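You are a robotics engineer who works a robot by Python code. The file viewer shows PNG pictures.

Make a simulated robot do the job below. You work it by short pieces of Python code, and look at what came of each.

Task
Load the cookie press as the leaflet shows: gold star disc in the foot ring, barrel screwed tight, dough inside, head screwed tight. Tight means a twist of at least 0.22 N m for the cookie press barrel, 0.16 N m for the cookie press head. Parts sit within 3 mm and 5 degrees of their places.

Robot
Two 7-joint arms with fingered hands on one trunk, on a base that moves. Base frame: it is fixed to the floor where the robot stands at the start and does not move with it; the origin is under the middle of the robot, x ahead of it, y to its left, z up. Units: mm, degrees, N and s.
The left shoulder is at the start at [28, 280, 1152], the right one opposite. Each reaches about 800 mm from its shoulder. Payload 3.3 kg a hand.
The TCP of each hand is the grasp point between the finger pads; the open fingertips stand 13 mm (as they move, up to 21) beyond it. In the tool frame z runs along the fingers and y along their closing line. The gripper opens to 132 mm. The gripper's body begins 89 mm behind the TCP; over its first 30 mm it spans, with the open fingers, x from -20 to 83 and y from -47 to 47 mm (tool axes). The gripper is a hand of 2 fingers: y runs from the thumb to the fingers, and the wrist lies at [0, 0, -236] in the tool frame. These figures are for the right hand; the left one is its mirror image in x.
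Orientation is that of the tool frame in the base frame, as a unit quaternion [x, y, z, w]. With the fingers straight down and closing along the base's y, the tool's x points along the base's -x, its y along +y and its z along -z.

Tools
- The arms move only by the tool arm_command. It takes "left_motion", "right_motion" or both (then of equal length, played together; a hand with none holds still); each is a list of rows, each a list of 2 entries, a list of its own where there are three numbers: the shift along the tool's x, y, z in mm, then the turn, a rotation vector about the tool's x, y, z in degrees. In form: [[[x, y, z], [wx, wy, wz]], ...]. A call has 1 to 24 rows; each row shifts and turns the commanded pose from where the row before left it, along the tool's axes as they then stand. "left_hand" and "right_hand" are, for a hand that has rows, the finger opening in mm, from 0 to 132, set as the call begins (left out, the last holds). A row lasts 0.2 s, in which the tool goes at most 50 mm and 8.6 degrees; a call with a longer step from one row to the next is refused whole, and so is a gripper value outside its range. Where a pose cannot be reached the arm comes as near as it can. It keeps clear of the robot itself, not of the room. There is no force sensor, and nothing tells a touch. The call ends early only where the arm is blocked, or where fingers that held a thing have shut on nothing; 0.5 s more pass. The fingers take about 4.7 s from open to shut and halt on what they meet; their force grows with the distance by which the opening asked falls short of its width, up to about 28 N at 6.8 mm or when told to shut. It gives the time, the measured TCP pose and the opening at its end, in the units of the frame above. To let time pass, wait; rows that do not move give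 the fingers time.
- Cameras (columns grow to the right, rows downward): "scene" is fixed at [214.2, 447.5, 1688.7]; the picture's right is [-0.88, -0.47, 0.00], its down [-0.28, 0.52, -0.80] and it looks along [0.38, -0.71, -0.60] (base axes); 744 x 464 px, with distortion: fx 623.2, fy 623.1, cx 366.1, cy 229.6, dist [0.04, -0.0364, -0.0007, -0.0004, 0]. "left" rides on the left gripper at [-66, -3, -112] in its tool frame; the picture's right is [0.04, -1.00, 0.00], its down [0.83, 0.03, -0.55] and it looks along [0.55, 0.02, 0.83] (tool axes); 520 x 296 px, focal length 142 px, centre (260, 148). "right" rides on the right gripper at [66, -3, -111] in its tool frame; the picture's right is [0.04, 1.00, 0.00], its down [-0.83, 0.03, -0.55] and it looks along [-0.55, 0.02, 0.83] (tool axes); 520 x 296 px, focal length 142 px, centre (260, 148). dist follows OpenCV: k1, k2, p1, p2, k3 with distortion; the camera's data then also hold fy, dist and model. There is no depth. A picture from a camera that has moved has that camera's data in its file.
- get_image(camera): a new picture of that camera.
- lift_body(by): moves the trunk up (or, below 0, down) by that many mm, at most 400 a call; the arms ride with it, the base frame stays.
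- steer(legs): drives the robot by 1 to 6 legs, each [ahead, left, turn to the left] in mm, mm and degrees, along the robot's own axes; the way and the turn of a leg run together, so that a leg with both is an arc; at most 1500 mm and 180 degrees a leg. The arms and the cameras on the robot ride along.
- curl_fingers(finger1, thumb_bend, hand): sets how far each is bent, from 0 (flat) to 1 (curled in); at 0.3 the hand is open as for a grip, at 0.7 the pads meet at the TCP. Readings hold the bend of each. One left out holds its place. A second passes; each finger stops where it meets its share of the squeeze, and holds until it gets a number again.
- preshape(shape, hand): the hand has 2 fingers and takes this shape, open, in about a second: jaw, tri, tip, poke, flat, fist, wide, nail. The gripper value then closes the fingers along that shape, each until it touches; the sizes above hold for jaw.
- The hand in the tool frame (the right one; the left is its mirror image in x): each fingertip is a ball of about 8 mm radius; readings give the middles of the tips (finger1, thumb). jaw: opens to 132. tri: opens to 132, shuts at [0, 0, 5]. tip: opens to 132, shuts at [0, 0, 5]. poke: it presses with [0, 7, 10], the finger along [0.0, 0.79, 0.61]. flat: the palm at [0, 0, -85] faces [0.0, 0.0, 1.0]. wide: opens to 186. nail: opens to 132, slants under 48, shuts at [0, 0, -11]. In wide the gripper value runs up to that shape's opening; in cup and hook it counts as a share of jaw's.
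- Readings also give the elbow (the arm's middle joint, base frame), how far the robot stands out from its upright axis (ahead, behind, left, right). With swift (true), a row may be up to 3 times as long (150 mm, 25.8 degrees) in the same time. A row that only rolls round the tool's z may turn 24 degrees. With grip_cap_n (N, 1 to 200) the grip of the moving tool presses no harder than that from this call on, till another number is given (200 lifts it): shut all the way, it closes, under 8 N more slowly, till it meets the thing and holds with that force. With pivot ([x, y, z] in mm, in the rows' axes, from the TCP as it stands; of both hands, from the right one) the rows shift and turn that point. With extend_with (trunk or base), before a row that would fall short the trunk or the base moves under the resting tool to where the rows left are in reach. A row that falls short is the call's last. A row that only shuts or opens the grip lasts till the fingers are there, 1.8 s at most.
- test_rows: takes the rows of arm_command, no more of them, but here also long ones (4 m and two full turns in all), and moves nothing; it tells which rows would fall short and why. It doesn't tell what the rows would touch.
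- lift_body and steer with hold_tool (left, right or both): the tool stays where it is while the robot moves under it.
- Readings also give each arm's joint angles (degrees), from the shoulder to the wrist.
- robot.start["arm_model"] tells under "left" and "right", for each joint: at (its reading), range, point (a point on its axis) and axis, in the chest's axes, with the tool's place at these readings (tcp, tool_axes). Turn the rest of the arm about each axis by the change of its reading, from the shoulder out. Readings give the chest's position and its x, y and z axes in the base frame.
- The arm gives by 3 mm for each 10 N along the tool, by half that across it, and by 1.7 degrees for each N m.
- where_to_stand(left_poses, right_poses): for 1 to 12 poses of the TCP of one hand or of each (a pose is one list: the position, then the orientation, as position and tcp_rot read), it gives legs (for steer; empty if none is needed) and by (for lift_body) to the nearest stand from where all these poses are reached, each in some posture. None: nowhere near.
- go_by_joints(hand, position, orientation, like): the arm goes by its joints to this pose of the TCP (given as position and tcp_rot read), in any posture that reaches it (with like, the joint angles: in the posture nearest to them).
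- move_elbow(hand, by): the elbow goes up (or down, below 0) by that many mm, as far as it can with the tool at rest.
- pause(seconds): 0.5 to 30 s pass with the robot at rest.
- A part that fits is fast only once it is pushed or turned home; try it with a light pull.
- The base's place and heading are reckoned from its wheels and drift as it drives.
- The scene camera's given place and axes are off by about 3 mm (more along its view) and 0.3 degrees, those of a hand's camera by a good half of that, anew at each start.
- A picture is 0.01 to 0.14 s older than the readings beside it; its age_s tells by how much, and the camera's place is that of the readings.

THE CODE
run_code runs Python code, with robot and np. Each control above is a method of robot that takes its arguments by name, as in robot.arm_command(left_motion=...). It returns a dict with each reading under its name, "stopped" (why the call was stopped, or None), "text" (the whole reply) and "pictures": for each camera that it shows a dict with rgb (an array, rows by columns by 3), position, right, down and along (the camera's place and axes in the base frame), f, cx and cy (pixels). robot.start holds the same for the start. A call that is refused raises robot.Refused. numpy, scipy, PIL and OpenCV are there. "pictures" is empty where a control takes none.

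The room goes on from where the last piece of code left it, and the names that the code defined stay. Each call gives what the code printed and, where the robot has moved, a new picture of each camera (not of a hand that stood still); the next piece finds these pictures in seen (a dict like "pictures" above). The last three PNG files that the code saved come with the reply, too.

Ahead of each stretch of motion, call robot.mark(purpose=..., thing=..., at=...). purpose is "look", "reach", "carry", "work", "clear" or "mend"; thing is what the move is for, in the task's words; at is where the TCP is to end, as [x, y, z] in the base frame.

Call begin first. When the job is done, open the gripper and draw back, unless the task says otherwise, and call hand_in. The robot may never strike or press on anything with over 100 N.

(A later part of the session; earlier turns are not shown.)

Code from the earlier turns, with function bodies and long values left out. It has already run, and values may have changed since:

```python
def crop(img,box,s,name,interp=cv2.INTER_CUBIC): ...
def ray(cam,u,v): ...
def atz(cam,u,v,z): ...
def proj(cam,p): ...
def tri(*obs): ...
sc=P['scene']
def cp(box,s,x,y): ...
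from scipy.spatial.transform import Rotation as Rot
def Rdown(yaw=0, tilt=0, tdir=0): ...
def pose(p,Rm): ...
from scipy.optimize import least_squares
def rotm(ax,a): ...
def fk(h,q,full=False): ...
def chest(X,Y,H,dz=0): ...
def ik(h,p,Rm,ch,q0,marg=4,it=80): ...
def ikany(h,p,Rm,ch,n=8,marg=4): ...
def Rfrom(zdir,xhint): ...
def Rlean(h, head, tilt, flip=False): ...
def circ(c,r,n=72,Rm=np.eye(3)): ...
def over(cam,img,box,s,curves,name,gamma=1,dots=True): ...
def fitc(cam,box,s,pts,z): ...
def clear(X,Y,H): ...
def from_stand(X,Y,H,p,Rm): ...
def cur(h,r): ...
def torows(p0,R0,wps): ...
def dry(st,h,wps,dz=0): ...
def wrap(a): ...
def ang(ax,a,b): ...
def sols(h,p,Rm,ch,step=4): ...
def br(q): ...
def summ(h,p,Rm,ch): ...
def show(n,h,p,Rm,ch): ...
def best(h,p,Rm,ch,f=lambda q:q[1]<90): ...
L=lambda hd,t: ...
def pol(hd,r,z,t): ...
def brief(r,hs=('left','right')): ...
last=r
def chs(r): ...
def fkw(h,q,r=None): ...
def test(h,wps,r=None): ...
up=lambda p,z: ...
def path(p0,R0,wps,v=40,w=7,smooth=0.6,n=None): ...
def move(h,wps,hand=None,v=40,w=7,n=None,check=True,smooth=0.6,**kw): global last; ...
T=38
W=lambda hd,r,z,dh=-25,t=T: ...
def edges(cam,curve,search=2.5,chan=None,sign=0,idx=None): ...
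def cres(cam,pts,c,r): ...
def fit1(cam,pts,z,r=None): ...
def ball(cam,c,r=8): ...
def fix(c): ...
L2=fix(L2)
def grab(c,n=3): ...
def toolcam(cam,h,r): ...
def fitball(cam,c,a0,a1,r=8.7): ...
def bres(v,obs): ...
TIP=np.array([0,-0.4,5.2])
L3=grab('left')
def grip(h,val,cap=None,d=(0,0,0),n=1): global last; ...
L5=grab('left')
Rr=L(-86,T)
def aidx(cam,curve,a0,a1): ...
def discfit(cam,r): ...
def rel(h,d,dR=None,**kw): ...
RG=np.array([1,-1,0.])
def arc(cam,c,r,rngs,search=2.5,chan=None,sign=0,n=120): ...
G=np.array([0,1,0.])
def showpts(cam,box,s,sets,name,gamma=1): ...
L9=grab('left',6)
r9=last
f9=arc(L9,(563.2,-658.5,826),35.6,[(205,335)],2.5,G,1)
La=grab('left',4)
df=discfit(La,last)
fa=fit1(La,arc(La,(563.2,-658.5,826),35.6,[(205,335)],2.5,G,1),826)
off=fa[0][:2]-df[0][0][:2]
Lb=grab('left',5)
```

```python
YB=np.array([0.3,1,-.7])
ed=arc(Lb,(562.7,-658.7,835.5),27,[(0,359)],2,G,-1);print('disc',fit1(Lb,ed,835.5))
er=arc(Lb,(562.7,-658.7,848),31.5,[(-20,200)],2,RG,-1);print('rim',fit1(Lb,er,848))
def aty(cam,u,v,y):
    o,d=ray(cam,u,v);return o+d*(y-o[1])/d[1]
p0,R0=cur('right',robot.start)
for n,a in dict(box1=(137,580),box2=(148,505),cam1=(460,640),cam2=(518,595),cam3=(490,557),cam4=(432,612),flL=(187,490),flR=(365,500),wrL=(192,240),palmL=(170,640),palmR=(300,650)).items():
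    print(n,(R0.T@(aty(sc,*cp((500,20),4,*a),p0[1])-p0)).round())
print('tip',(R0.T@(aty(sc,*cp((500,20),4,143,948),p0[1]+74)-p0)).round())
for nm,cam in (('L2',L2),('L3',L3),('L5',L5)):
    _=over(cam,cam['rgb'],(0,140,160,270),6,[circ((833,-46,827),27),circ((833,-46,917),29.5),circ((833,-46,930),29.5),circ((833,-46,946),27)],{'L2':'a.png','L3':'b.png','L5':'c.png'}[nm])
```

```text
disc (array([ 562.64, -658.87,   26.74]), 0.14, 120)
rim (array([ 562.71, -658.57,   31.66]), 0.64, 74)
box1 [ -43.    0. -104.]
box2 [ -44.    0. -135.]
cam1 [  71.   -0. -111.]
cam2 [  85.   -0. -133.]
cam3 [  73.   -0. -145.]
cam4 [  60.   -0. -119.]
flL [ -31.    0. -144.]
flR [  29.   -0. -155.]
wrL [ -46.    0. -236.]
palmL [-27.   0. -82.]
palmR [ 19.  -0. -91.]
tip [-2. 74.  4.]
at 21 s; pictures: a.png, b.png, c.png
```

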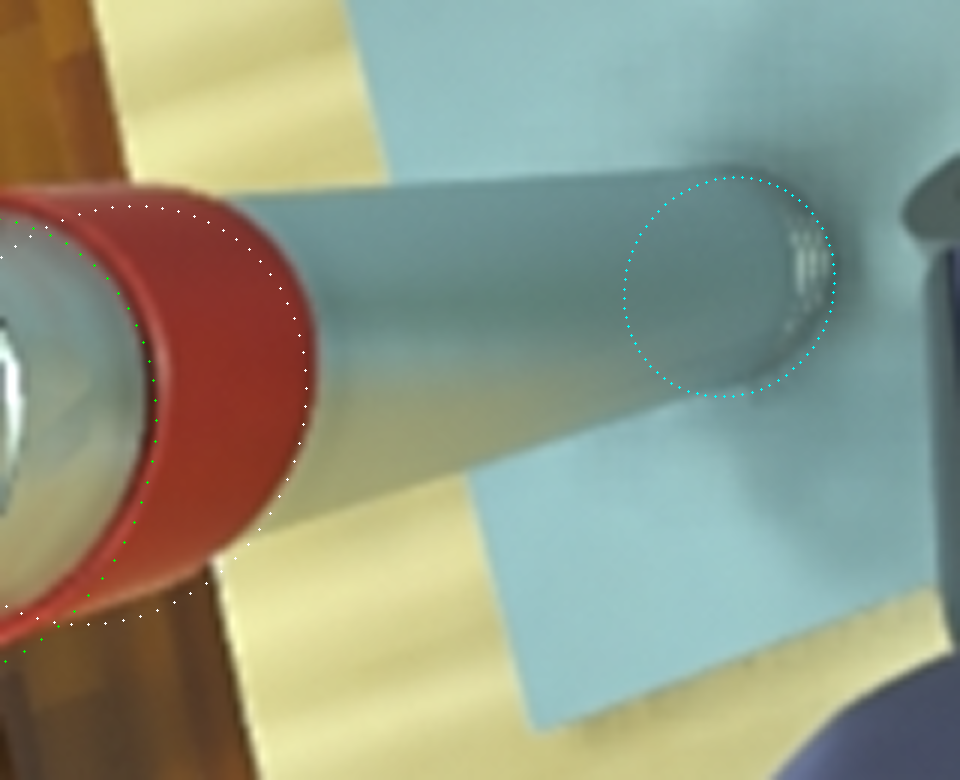

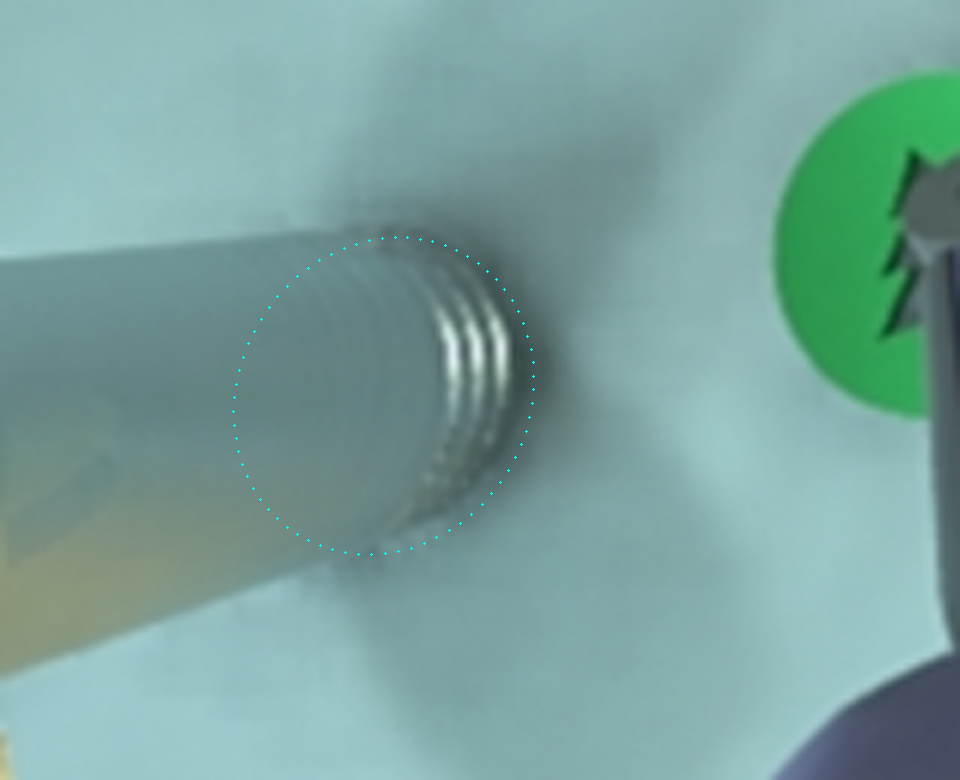

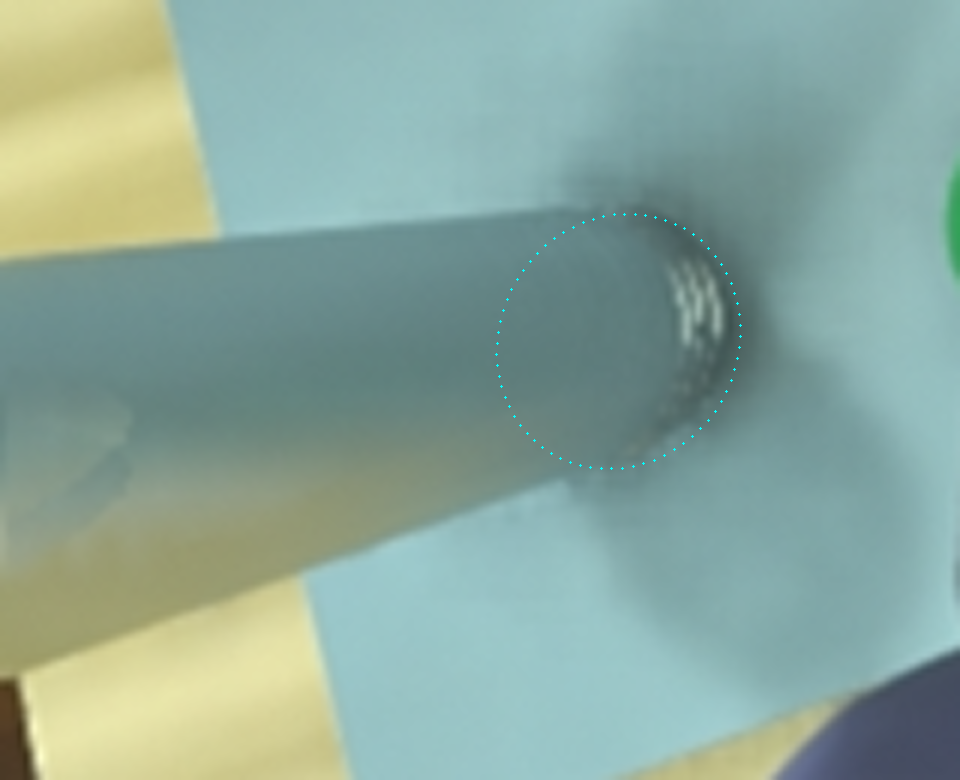

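```python
ringc=np.array([563.5,-658.5,824.]);barrel=np.array([835.5,-45.5,827.])
ch=chs(last)
RR=lambda hd,t:Rlean('right',hd,t)
Rh=RR(0,70);ph=up(ringc,841)-Rh@np.array([0,0,5.]);pre=ph-Rh[:,2]*75+[0,0,10];print(pre)
for wps in ([((150,-850,1000),RR(90,0)@np.eye(3)),((300,-760,950),RR(20,35)),(pre,Rh)],[(pre,Rh)],
            [((150,-880,1000),rotm([-0.5,-0.866,0],np.radians(35))@RR(90,0)),((330,-760,940),rotm([-0.17,-0.98,0],np.radians(60))@RR(30,0)),(pre,Rh)],
            [((150,-900,1050),rotm([0,-1,0],np.radians(45))@RR(110,0)),((330,-780,960),rotm([0,-1,0],np.radians(65))@RR(50,0)),(pre,Rh)]):
    print(test('right',wps+[(ph,Rh)]))
ss=sorted(sols('right',pre,Rh,ch,8),key=lambda x:-x[0])[:5]
for m,q in ss:print(round(m),q.round(),fkw('right',q)[2][3].round())
q0=np.array(last['right_joint angles']);q1=ss[0][1]
for s in np.linspace(0,1,11):
    p,Rt,pts=fkw('right',q0+s*(q1-q0));print(p.round(),Rt[:,2].round(2),pts[3].round())
Rb=L(0,T);pb=up(barrel,990)-Rb@TIP
print(test('left',[(cur('left',last)[0]+[0,10,70],Rr),W(-30,410,990),W(0,450,1000),(pb,Rb),(pb-[0,0,60],Rb),(pb,Rb),W(0,450,1010),W(-30,410,1020),(up(ringc,1000),Rr),(up(ringc,940),Rr)]))
```

```text
[ 488.32459034 -658.5         878.36161147]
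right hand would fall short: row 2, 3, 4 (row 2: joint 1, 7 at its end (1 is at the shoulder); short by 53.0 mm and 22.0 degrees; another posture of the arm reaches the last pose; with extend_with the robot looks for a place from which the rows are in reach)
right hand would fall short: row 1, 2 (row 1: joint 1, 2 at its end (1 is at the shoulder); short by 175.0 mm and 42.0 degrees; another posture of the arm reaches the last pose; with extend_with the robot looks for a place from which the rows are in reach)
right hand would fall short: row 2, 3, 4 (row 2: joint 1, 2 at its end (1 is at the shoulder); short by 22.0 mm and 7.0 degrees; another posture of the arm reaches the last pose; with extend_with the robot looks for a place from which the rows are in reach)
right hand would fall short: row 3, 4 (row 3: joint 1, 2 at its end (1 is at the shoulder); short by 204.0 mm and 48.0 degrees; another posture of the arm reaches the last pose; with extend_with the robot looks for a place from which the rows are in reach)
32 [  64.    9. -102.  100.   12.  -43.  157.] [  58. -823. 1007.]
32 [ 45.   9. -80. 100.   4. -42. 136.] [  27. -783.  941.]
26 [ 29.   3. -60. 100.  -4. -42. 117.] [  11. -719.  896.]
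20 [  85.    1. -127.   99.   20.  -47. -178.] [ 108. -825. 1096.]
15 [ 14.  -8. -42. 100. -12. -43.  97.] [  11. -638.  877.]
[  26. -910. 1108.] [ 0. -0. -1.] [-149. -774. 1388.]
[ -11. -970. 1081.] [ 0.21 -0.07 -0.98] [-217. -784. 1350.]
[  -31. -1014.  1033.] [ 0.39 -0.14 -0.91] [-268. -793. 1294.]
[  -21. -1040.   971.] [ 0.53 -0.19 -0.83] [-296. -804. 1226.]
[   23. -1048.   907.] [ 0.65 -0.22 -0.73] [-298. -817. 1155.]
[   99. -1034.   855.] [ 0.74 -0.23 -0.63] [-273. -831. 1089.]
[ 196. -997.  824.] [ 0.81 -0.21 -0.55] [-226. -843. 1035.]
[ 298. -936.  818.] [ 0.86 -0.17 -0.48] [-161. -852.  999.]
[ 388. -853.  832.] [ 0.9  -0.12 -0.42] [ -88. -853.  983.]
[ 454. -757.  856.] [ 0.93 -0.06 -0.37] [ -12. -844.  987.]
[ 488. -658.  878.] [ 0.94  0.   -0.34] [  58. -823. 1007.]
every row is in reach
at 21 s; pictures: scene
```

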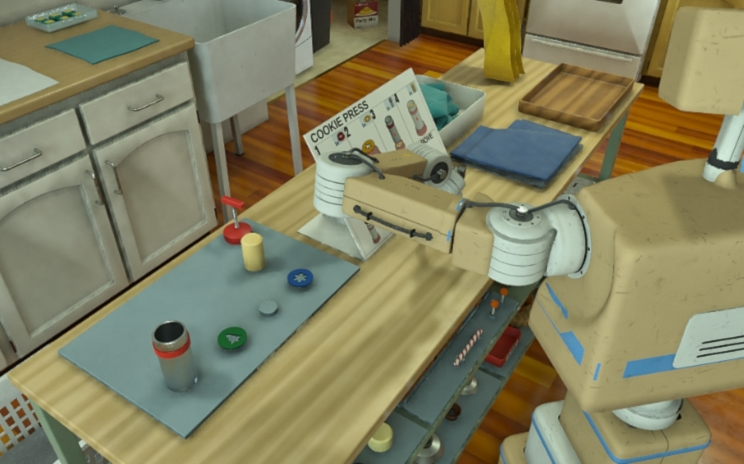

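```python
pre1=np.array([430,-675,950.])
ss=sorted(sols('right',pre1,Rh,ch,4),key=lambda x:-x[0])[:6]
for m,q in ss:print(round(m),q.round(),fkw('right',q)[2][3].round())
q1=min(ss,key=lambda x:abs(x[1][6]-145))[1];print(q1)
wps=[]
for s in np.linspace(0.1,1,10):
    p,Rt,pts=fkw('right',q0+s*(q1-q0));print(p.round(),Rt[:,2].round(2),pts[3].round());wps.append((p,Rot.from_matrix(Rt).as_matrix()))
print(test('right',wps+[(pre,Rh),(ph,Rh)]))
```

```text
23 [ 24.   4. -42. 121. -32. -57. 130.] [  -8. -714.  888.]
23 [ 29.   9. -48. 121. -28. -56. 136.] [ -11. -744.  900.]
23 [ 35.  12. -55. 121. -24. -55. 141.] [ -12. -771.  916.]
23 [ 41.  16. -62. 121. -20. -54. 146.] [ -10. -796.  935.]
23 [ 47.  18. -69. 121. -16. -54. 150.] [  -7. -817.  957.]
23 [ 54.  20. -76. 121. -12. -54. 155.] [  -2. -835.  980.]
[ 40.85712367  15.60520431 -61.67012689 121.10302773 -20.
 -54.43046396 145.62181437]
[  -9. -959. 1076.] [ 0.15 -0.07 -0.99] [-210. -788. 1352.]
[ -26. -993. 1029.] [ 0.29 -0.12 -0.95] [-257. -799. 1301.]
[  -20. -1011.   973.] [ 0.41 -0.16 -0.9 ] [-287. -808. 1239.]
[   13. -1013.   917.] [ 0.53 -0.19 -0.83] [-297. -816. 1172.]
[  72. -999.  872.] [ 0.63 -0.2  -0.75] [-286. -823. 1105.]
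[ 149. -968.  846.] [ 0.73 -0.2  -0.66] [-256. -827. 1044.]
[ 235. -919.  843.] [ 0.8  -0.18 -0.57] [-208. -828.  994.]
[ 318. -853.  862.] [ 0.86 -0.14 -0.49] [-148. -825.  958.]
[ 386. -770.  901.] [ 0.91 -0.08 -0.41] [ -80. -814.  938.]
[ 430. -675.  950.] [ 0.94  0.   -0.34] [ -10. -796.  935.]
right hand would fall short: row 12 (row 12: the arm would meet the robot's body; short by 39.0 mm and 0.0 degrees; another posture of the arm reaches the last pose; with extend_with the robot looks for a place from which the rows are in reach)
at 21 s; pictures: scene
```

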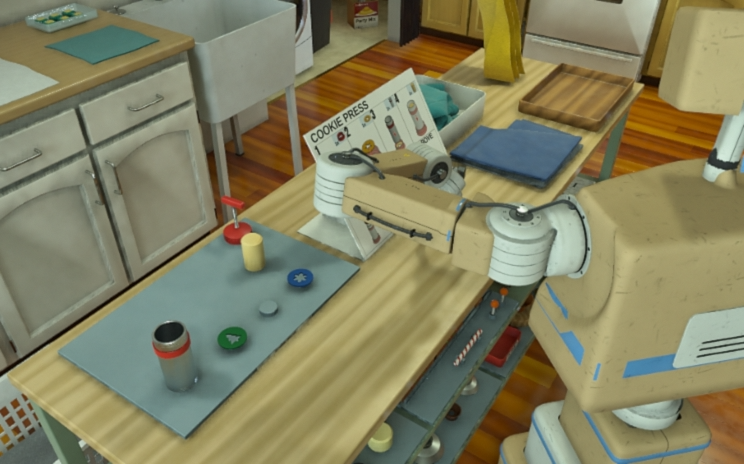

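```python
def rows2(wl,wr,n,v=45,w=8):
    pl,Rl=cur('left',last);pr,Rr_=cur('right',last)
    a=torows(pl,Rl,path(pl,Rl,wl,v,w,0.6,n));b=torows(pr,Rr_,path(pr,Rr_,wr,v,w,0.6,n))
    print('max',[(round(max(np.linalg.norm(r[0]) for r in x),1),round(max(np.linalg.norm(r[1]) for r in x),1)) for x in (a,b)])
    return a,b
wl=[(cur('left',last)[0]+[0,10,70],Rr),W(-30,410,990),W(0,450,1000),(pb,Rb)]
wr=[(np.array([p[0],p[1],max(p[2],905)]),Rt) for p,Rt in wps[:9]]+[(pre+[-10,-5,12],Rh)]
a,b=rows2(wl,wr,24)
print(robot.test_rows(left_motion=a,right_motion=b)['text'])
a2,b2=rows2(wl,wr+[(ph,Rh)],24)
print(robot.test_rows(left_motion=a2,right_motion=b2)['text'])
pr,Rr_=cur('right',last)
for p,Rt in path(pr,Rr_,wr,45,8,0.6,24)[-8:]: print(p.round(),[(p+Rt@np.array(x)).round() for x in ([0,55,5],[0,-55,5],[-44,0,-104])])
```

```text
max [(np.float64(32.6), np.float64(4.3)), (np.float64(44.5), np.float64(7.9))]
every row is in reach
left fingertips at the last pose, as now bent (base frame): [[835.0, 1.0, 990.0], [835.0, -94.0, 990.0]]
right fingertips at the last pose, as now bent (base frame): [[482.0, -737.0, 891.0], [482.0, -589.0, 891.0]]
max [(np.float64(32.6), np.float64(4.3)), (np.float64(48.5), np.float64(8.6))]
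right hand would fall short: row 23 (row 23: the arm would meet the robot's body; short by 20.0 mm and 0.0 degrees; another posture of the arm reaches the last pose; with extend_with the robot looks for a place from which the rows are in reach)
left fingertips at the last pose, as now bent (base frame): [[835.0, 1.0, 990.0], [835.0, -94.0, 990.0]]
right fingertips at the last pose, as now bent (base frame): [[563.0, -732.0, 843.0], [563.0, -584.0, 843.0]]
[ 287. -878.  905.] [array([ 298., -927.,  928.]), array([ 284., -830.,  877.]), array([ 176., -882.,  927.])]
[ 319. -848.  905.] [array([ 328., -899.,  924.]), array([ 320., -798.,  881.]), array([ 208., -851.,  921.])]
[ 349. -815.  905.] [array([ 356., -868.,  920.]), array([ 351., -763.,  886.]), array([ 236., -817.,  915.])]
[ 377. -781.  904.] [array([ 383., -835.,  915.]), array([ 381., -728.,  890.]), array([ 264., -782.,  909.])]
[ 406. -747.  902.] [array([ 411., -802.,  908.]), array([ 410., -693.,  891.]), array([ 293., -748.,  903.])]
[ 435. -714.  897.] [array([ 440., -769.,  901.]), array([ 439., -659.,  890.]), array([ 322., -714.,  896.])]
[ 464. -680.  893.] [array([ 469., -735.,  893.]), array([ 469., -625.,  889.]), array([ 351., -680.,  888.])]
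[ 478. -664.  890.] [array([ 483., -718.,  889.]), array([ 483., -608.,  889.]), array([ 366., -664.,  885.])]
at 21 s; pictures: scene
```

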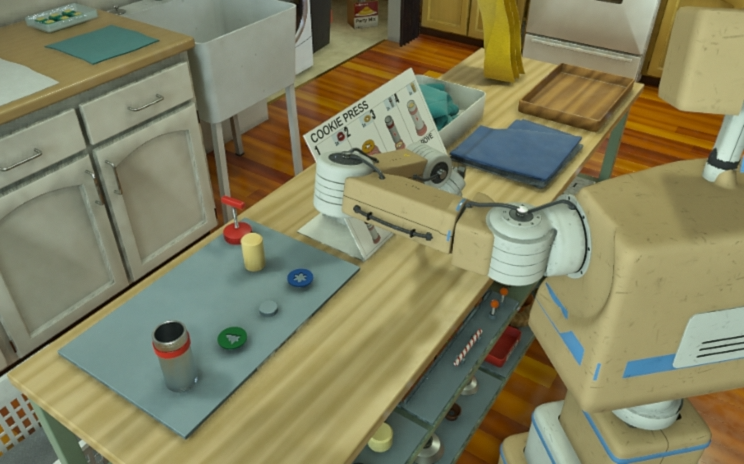

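```python
def rplan(hd):
    Rh=RR(hd,70);ph=up(ringc,841)-Rh@np.array([0,0,5.]);pre=ph-Rh[:,2]*75+[0,0,15]
    ss=sorted(sols('right',pre+[-30,-10,50],Rh,ch,4),key=lambda x:-x[0])[:8];q1=min(ss,key=lambda x:abs(x[1][6]-145))[1]
    w=[]
    for s in np.linspace(0.1,0.9,9):
        p,Rt,pts=fkw('right',q0+s*(q1-q0));w.append((np.array([p[0],p[1],max(p[2],905)]),Rot.from_matrix(Rt).as_matrix()))
    return Rh,ph,pre,w+[(pre,Rh)]
for hd in (12,22,32):
    Rh,ph,pre,wr=rplan(hd)
    b=torows(*cur('right',last),wr+[(ph+[0,0,10]-Rh[:,2]*30,Rh),(ph,Rh)]);a=torows(*cur('left',last),wl);a+=[[[0,0,0],[0,0,0]]]*(len(b)-len(a))
    print(hd,robot.test_rows(left_motion=a,right_motion=b)['text'].split('\n')[0])
```

```text
12 every row is in reach
22 every row is in reach
32 every row is in reach
at 21 s; pictures: scene
```

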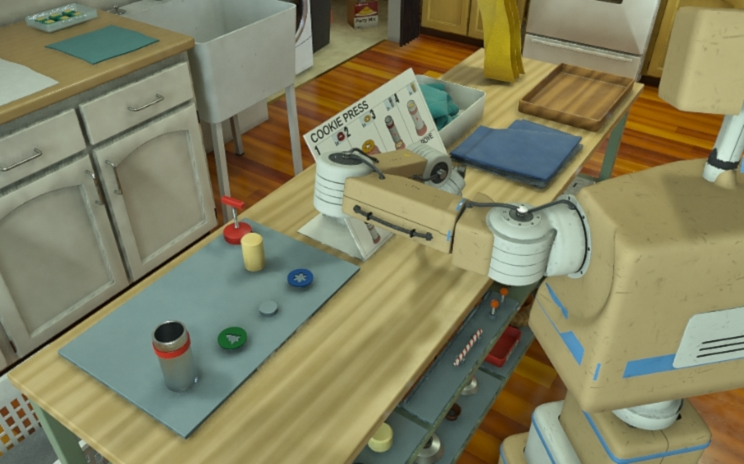

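```python
Rh,ph,pre,wr=rplan(20)
a,b=rows2(wl,wr,24)
t=robot.test_rows(left_motion=a,right_motion=b)['text'];print(t)
if 'every row' in t:
    robot.mark(purpose='reach',thing='cookie press barrel',at=pb.round().tolist())
    last=robot.arm_command(left_motion=a,right_motion=b,left_hand=82,right_hand=90);brief(last)
    Lc=grab('left');Rc=grab('right');rc_=last
    over(Lc,Lc['rgb'],(180,70,350,220),6,[circ(up(barrel,946),27),circ(up(barrel,946),23.3),circ(up(barrel,930),29.5),circ(barrel,23.3)],'a.png')
    over(Rc,Rc['rgb'],(180,40,350,190),6,[circ(up(ringc,848),31.5),circ(up(ringc,824),36),circ(up(ringc,834.5),27)],'b.png')
```

```text
max [(np.float64(32.6), np.float64(4.3)), (np.float64(46.5), np.float64(8.3))]
every row is in reach
left fingertips at the last pose, as now bent (base frame): [[835.0, 1.0, 990.0], [835.0, -94.0, 990.0]]
right fingertips at the last pose, as now bent (base frame): [[522.0, -752.0, 884.0], [471.0, -612.0, 884.0]]
t 27.1 stopped None base [111.7, -416.7, -51.3] chest [121.1, -423.4, 1152.3]
  left [830.6, -45.9, 994.0] [0.001, 0.946, -0.002, 0.325] open 80.8 [[-0.1, 48.0, 4.8], [-0.8, -50.1, 5.2]] [77.3, 127.6, -67.6, 95.5, -63.9, -3.8, -158.0] elb [450.1, 6.4, 1205.7]
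  right [492.6, -684.2, 884.0] [0.808, 0.142, 0.564, -0.099] open 87.8 [[-0.5, 53.8, 5.3], [-0.3, -52.8, 4.8]] [36.0, 2.4, -38.7, 86.0, -46.1, -21.8, 123.2] elb [27.6, -752.1, 925.1]
at 27 s; pictures: scene, right, left, a.png, b.png
```

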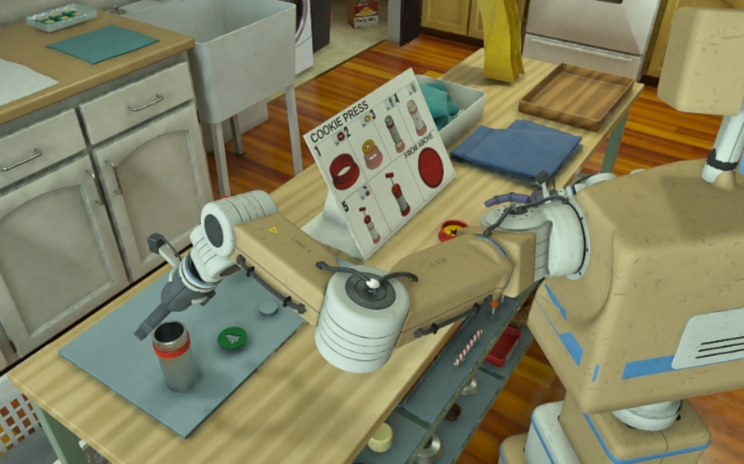

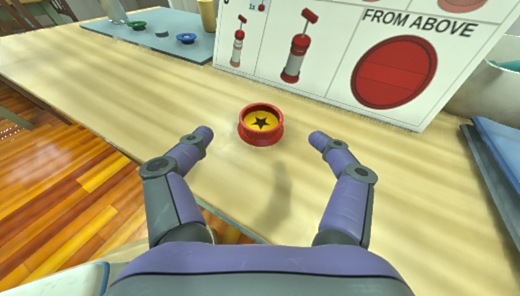

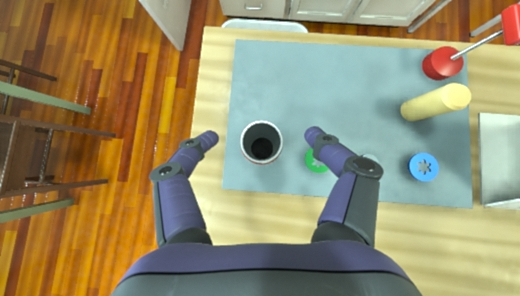

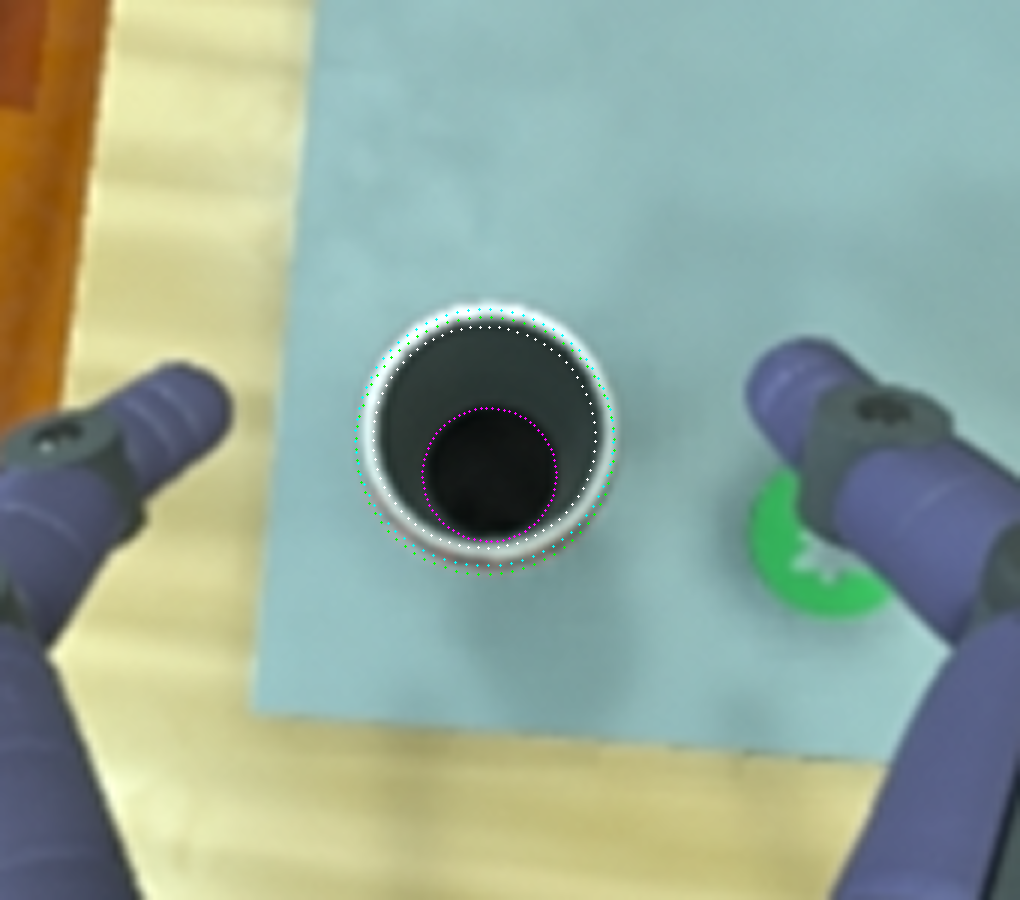

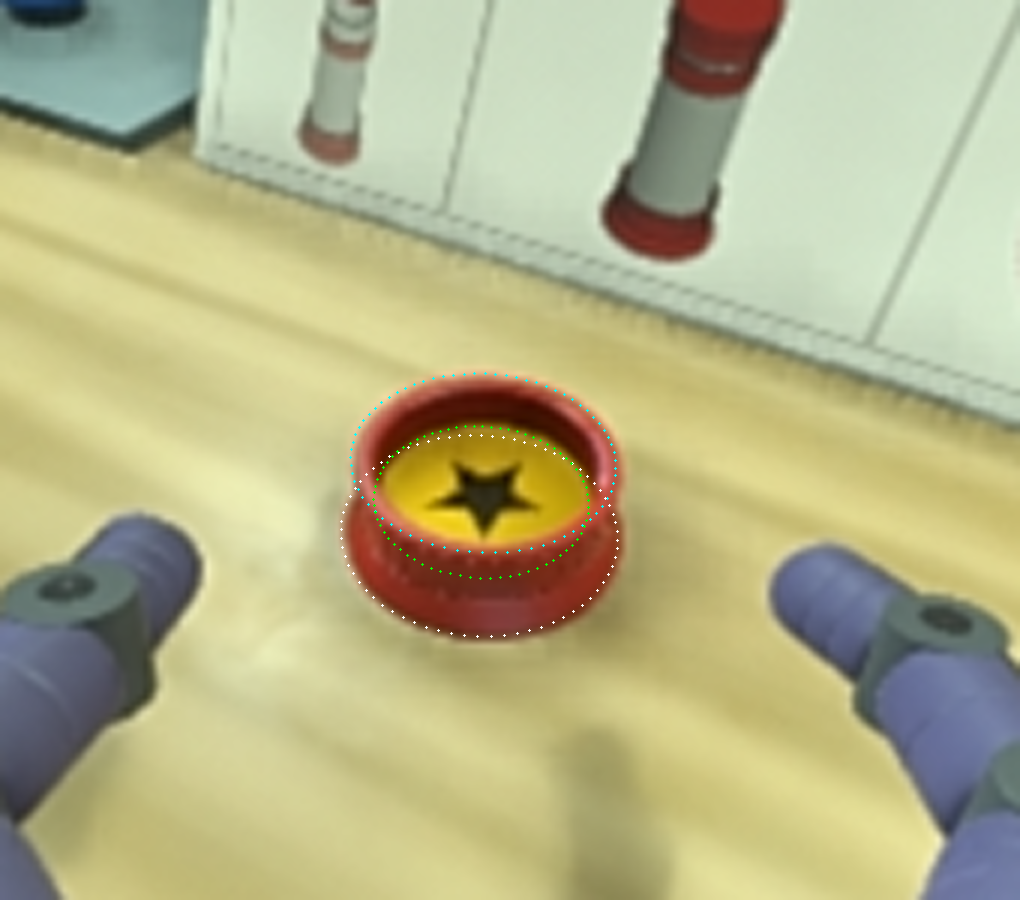

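```python
LUM=np.array([1,1,1.])/3
eb=arc(Lc,up(barrel,946),23.3,[(0,359)],2,LUM,1);print('barrel',fit1(Lc,eb,946))
er=arc(Rc,up(ringc,848),31.5,[(-10,190)],2,RG,-1);print('rim',fit1(Rc,er,848))
tc=toolcam(Rc,'right',last);print(tc['position'])
ob=[(tc,np.array(t),fitball(tc,np.array(t),*rg)) for t,rg in zip(last['right_fingertips'],[(-220,-55),(-115,45)])]
o=least_squares(bres,[0,0,0,8.5],args=(ob,),loss='soft_l1',f_scale=.3);print(o.x.round(2),[round(float(o.x[:3]@tc[k]),2) for k in ('right','down','along')],np.std(o.fun))
barrel[:2]=fit1(Lc,eb,946)[0][:2]+Rb[:2,1]*0.9
pbg=up(barrel,923.5)-Rb@TIP
a,b=rows2([(pbg,Rb)],[(ph+[0,0,8]-Rh[:,2]*25,Rh),(ph,Rh)],7)
t=robot.test_rows(left_motion=a,right_motion=b)['text'];print(t)
if 'every row' in t:
    robot.mark(purpose='reach',thing='cookie press barrel',at=pbg.round().tolist())
    last=robot.arm_command(left_motion=a,right_motion=b);brief(last)
    Ld=grab('left');Rd=grab('right');rd=last
    def tipsw(h): 
        p,Rt=cur(h,last);return [p+Rt@np.array(t) for t in last[h+'_fingertips']]
    over(Ld,Ld['rgb'],(180,70,350,220),6,[circ(up(barrel,946),27),circ(up(barrel,923.5),29.5),np.linspace(*tipsw('left'),31)],'a.png')
    over(Rd,Rd['rgb'],(180,70,350,220),6,[circ(up(ringc,848),31.5),circ(up(ringc,824),36),np.linspace(*tipsw('right'),31)],'b.png')
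    print(tipsw('left'),tipsw('right'))
    print('barrel',fit1(Ld,arc(Ld,up(barrel,946),23.3,[(0,359)],3,LUM,1),946),'rim',fit1(Rd,arc(Rd,up(ringc,848),31.5,[(-10,190)],3,RG,-1),848))
```

```text
barrel (array([836.95, -46.62,  23.77]), 0.15, 119)
rim (array([ 563.67, -659.69,   31.57]), 0.25, 72)
[  65.67738492   -3.78036097 -110.93353858]
[-0.87  0.24 -1.11  8.11] [0.21, 1.35, -0.44] 0.24186305559039112
max [(np.float64(11.1), np.float64(0.0)), (np.float64(13.7), np.float64(0.0))]
every row is in reach
left fingertips at the last pose, as now bent (base frame): [[838.0, 4.0, 923.0], [838.0, -95.0, 923.0]]
right fingertips at the last pose, as now bent (base frame): [[581.0, -707.0, 843.0], [545.0, -608.0, 843.0]]
t 29.0 stopped None base [111.7, -416.7, -51.3] chest [121.6, -423.3, 1152.4]
  left [834.7, -44.9, 927.0] [-0.002, 0.945, 0.001, 0.327] open 80.8 [[-0.1, 48.0, 4.8], [-0.8, -50.1, 5.2]] [84.7, 127.0, -84.8, 96.8, -52.7, -9.7, -160.2] elb [450.0, 10.9, 1175.0]
  right [557.8, -659.8, 844.7] [0.807, 0.143, 0.564, -0.099] open 87.8 [[-0.5, 53.8, 5.3], [-0.3, -52.8, 4.8]] [41.3, -9.2, -43.7, 60.4, -35.7, -13.4, 110.8] elb [89.7, -725.0, 945.9]
[array([837.53241823,   3.11518362, 923.31631317]), array([838.76491966, -94.9803678 , 923.37740567])] [array([ 580.7476471 , -708.70090387,  842.48932278]), array([ 543.84848454, -608.68959128,  842.68720662])]
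barrel (array([836.34, -45.91,  24.43]), 0.36, 119) rim (array([ 563.62, -658.9 ,   31.31]), 0.16, 72)
at 29 s; pictures: scene, right, left, a.png, b.png
```

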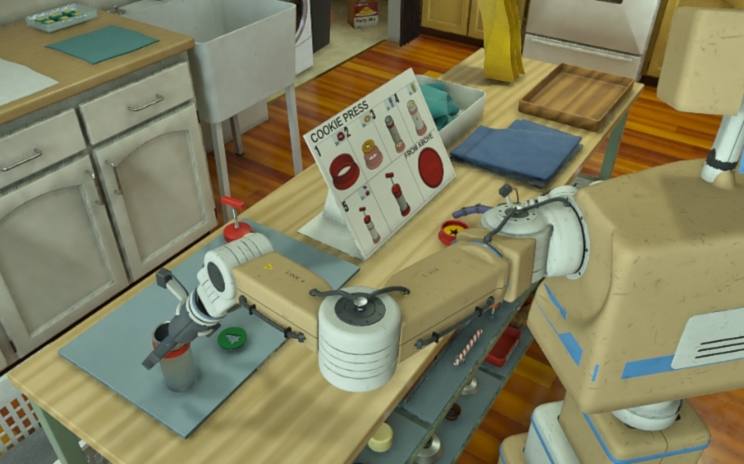

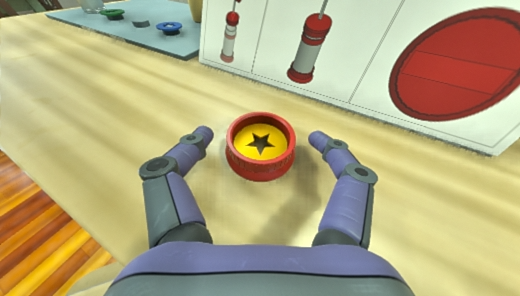

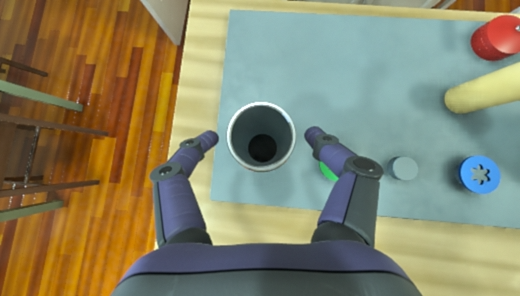

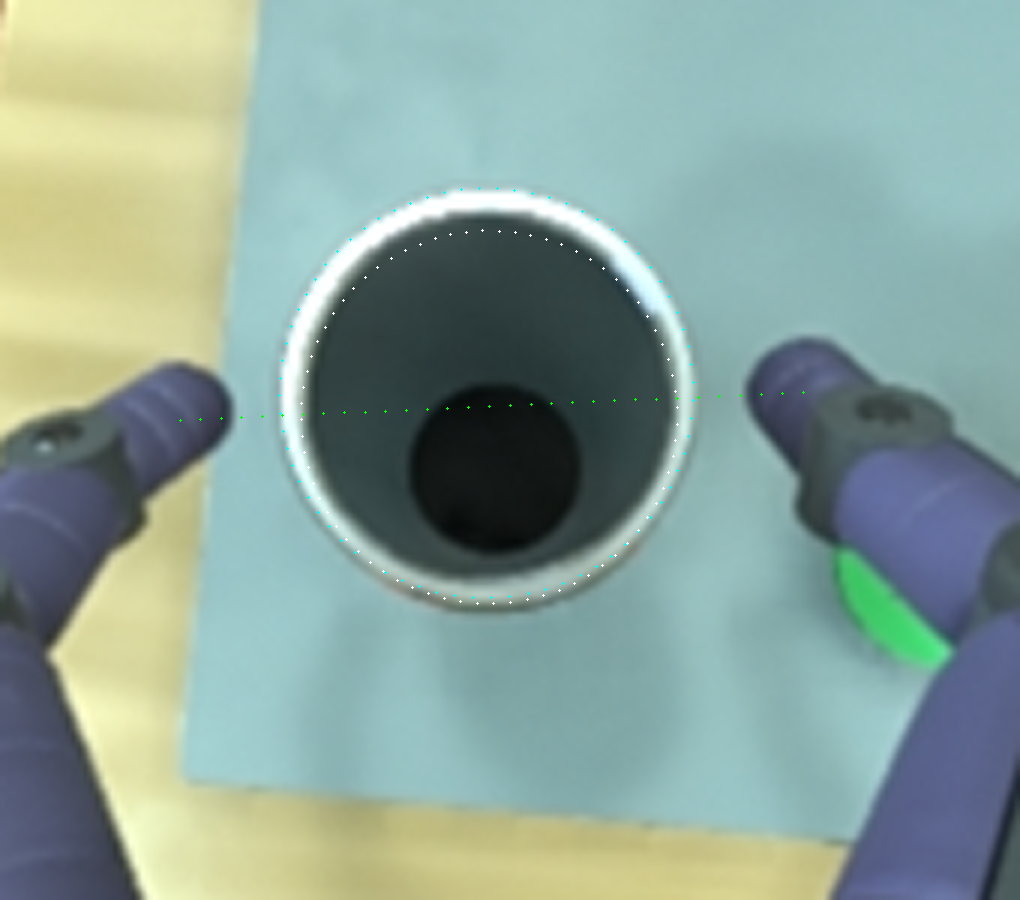

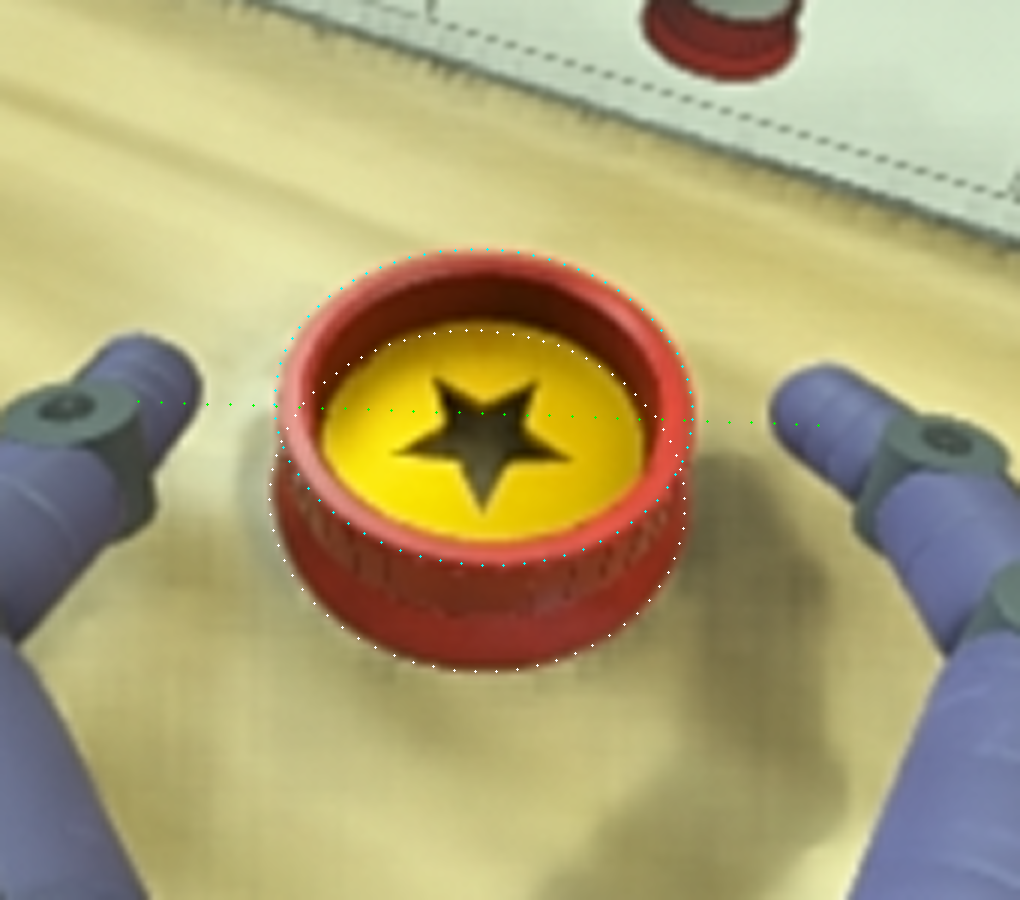

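```python
Z0=[[0,0,0],[0,0,0]]
def tl(h,d): return [[float(x) for x in cur(h,last)[1].T@np.array(d,float)],[0,0,0]]
last=robot.arm_command(left_motion=[tl('left',(-1.8,0.5,0)),Z0,Z0],right_motion=[tl('right',(0.6,0,-2)),Z0,Z0],left_hand=0,right_hand=0,grip_cap_n=14);brief(last)
Le=grab('left');Re=grab('right');re_=last
over(Le,Le['rgb'],(180,70,350,220),6,[np.linspace(*tipsw('left'),31)],'a.png')
over(Re,Re['rgb'],(180,70,350,220),6,[np.linspace(*tipsw('right'),31)],'b.png')
print(tipsw('left'),tipsw('right'))
print('barrel',fit1(Le,arc(Le,up(barrel,946),23.8,[(0,359)],3,LUM,1),946),fit1(Le,arc(Le,barrel,23,[(0,359)],2,LUM,1),827),'rim',fit1(Re,arc(Re,up(ringc,848),31.5,[(20,160)],3,RG,-1),848))
```

```text
t 30.0 stopped None base [111.7, -416.7, -51.3] chest [121.6, -423.3, 1152.4]
  left [832.1, -45.8, 927.3] [-0.002, 0.945, 0.001, 0.327] open 59.3 [[0.9, 36.9, 5.3], [-0.1, -38.5, 5.3]] [84.7, 127.4, -84.8, 97.2, -52.8, -9.6, -160.2] elb [447.8, 10.0, 1174.1]
  right [559.0, -660.2, 842.8] [0.808, 0.142, 0.563, -0.099] open 68.7 [[0.0, 39.7, 5.1], [0.1, -45.2, 4.8]] [41.3, -9.5, -43.9, 59.6, -35.3, -13.1, 110.4] elb [84.5, -727.2, 946.3]
[array([834.50453809,  -8.88623244, 922.59872775]), array([835.62500063, -84.28235228, 923.17290249])] [array([ 577.03582864, -695.8886011 ,  841.03007428]), array([ 547.85166364, -616.1618661 ,  841.23559639])]
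barrel (array([836.92, -46.07,  24.44]), 0.36, 119) (array([836.63, -46.79,  23.17]), 0.17, 112) rim (array([ 562.76, -657.97,   30.46]), 0.16, 46)
at 30 s; pictures: scene, right, left, a.png, b.png
```

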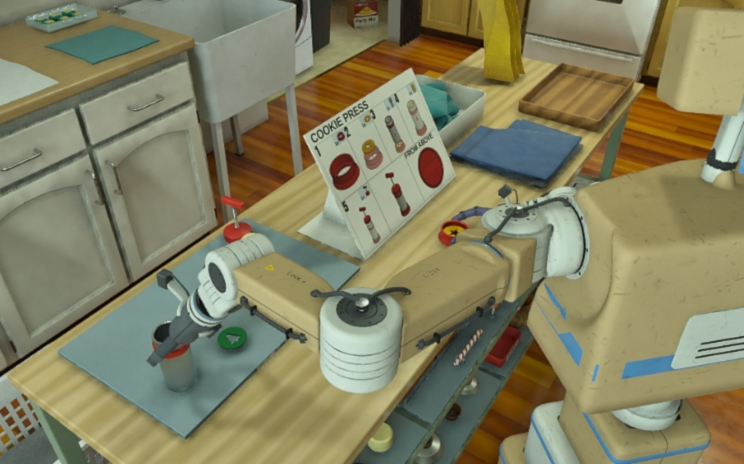

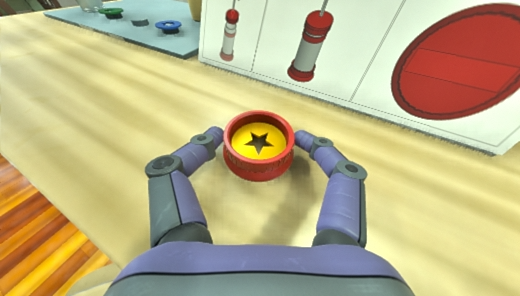

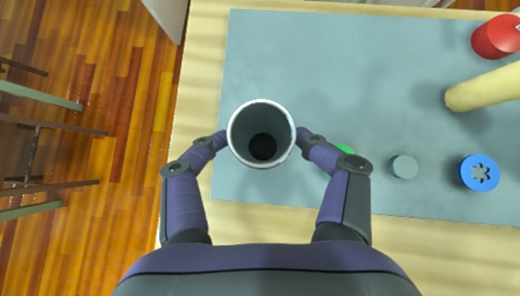

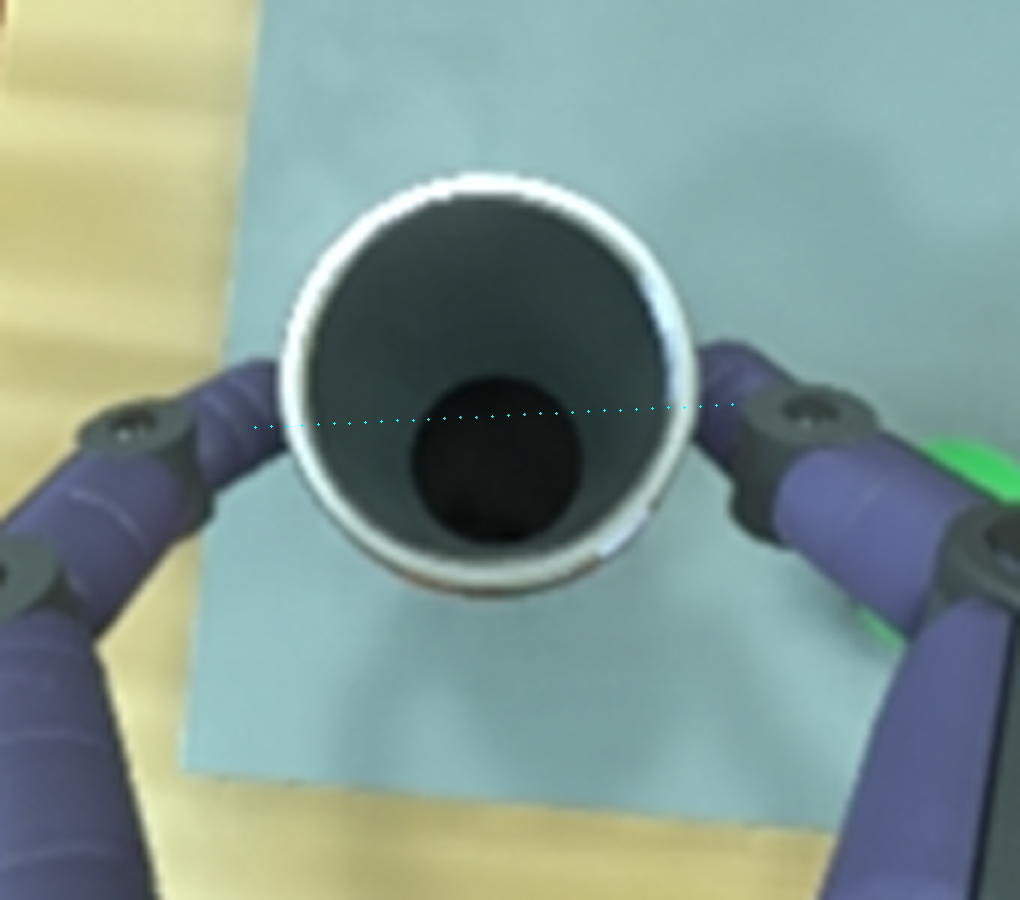

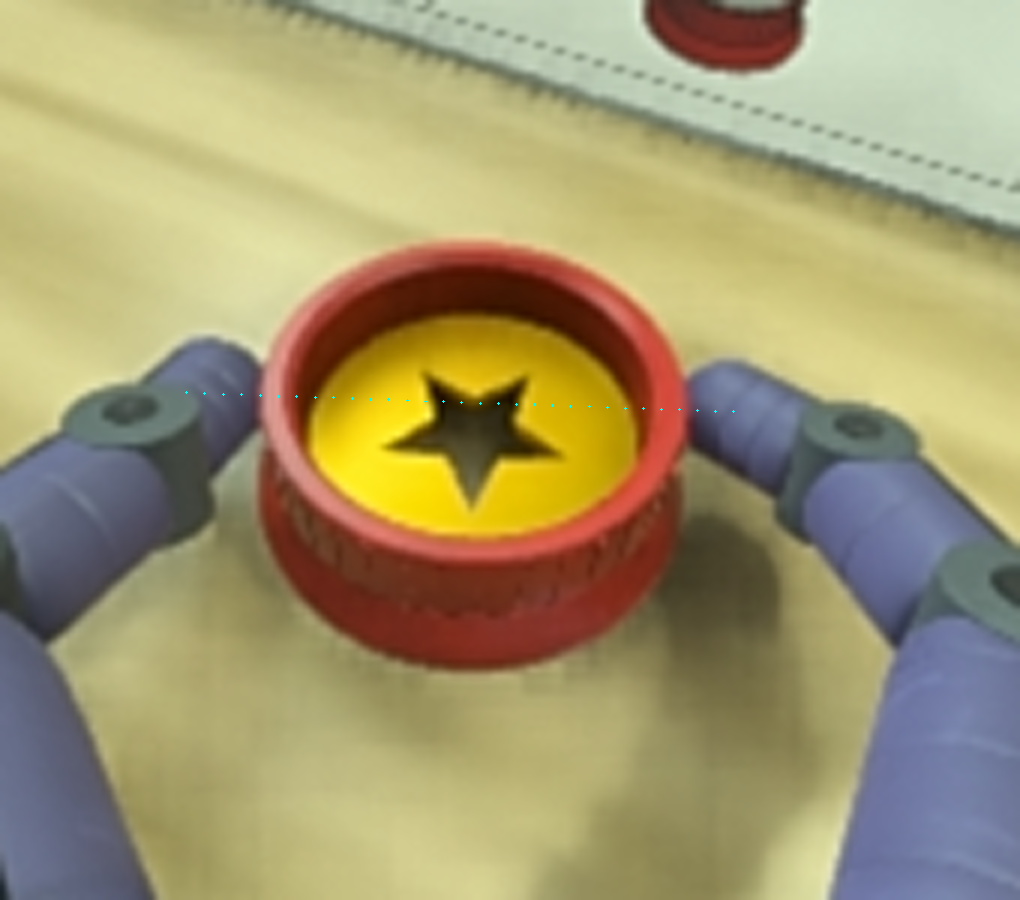

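```python
robot.mark(purpose='carry',thing='cookie press barrel',at=[563,-655,940])
last=robot.arm_command(left_motion=[Z0,tl('left',(0,0,4)),tl('left',(0,0,12)),tl('left',(0,0,20)),tl('left',(0,0,14))]);brief(last)
Lf=grab('left');Rf=grab('right')
HT=Le['position'][2]-946;HB=Le['position'][2]-827
def barfit(cam,r):
    p,Rt=cur('left',r);c=p+Rt@TIP
    zt=cam['position'][2]-HT;zb=cam['position'][2]-HB
    a=fit1(cam,arc(cam,up(c,zt),24.4,[(0,359)],4,LUM,1),zt);b=fit1(cam,arc(cam,up(a[0],zb),23.2,[(0,359)],3),zb);return a,zt,b,zb
print(barfit(Lf,last))
crop(Lf['rgb'],(180,70,350,220),6,'a.png');crop(Rf['rgb'],(180,70,350,220),6,'b.png')
```

```text
t 31.6 stopped None base [111.7, -416.7, -51.3] chest [123.4, -423.4, 1151.7]
  left [833.9, -44.1, 977.0] [-0.002, 0.945, 0.001, 0.327] open 51.6 [[-0.4, 33.0, 5.2], [0.3, -34.1, 5.1]] [78.5, 127.5, -71.9, 96.4, -60.7, -5.6, -157.8] elb [448.5, 8.9, 1198.1]
  right [558.9, -660.3, 842.6] [0.808, 0.142, 0.563, -0.099] open 58.1 [[0.5, 35.0, 5.0], [0.2, -38.9, 4.5]] [41.2, -9.4, -43.9, 59.7, -35.3, -13.1, 110.4] elb [84.5, -727.2, 946.3]
((array([834.18, -45.59,  23.09]), 0.29, 84), np.float64(996.5), (array([838.51, -45.88,  23.06]), 1.27, 114), np.float64(877.5))
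at 32 s; pictures: scene, right, left, a.png, b.png
```

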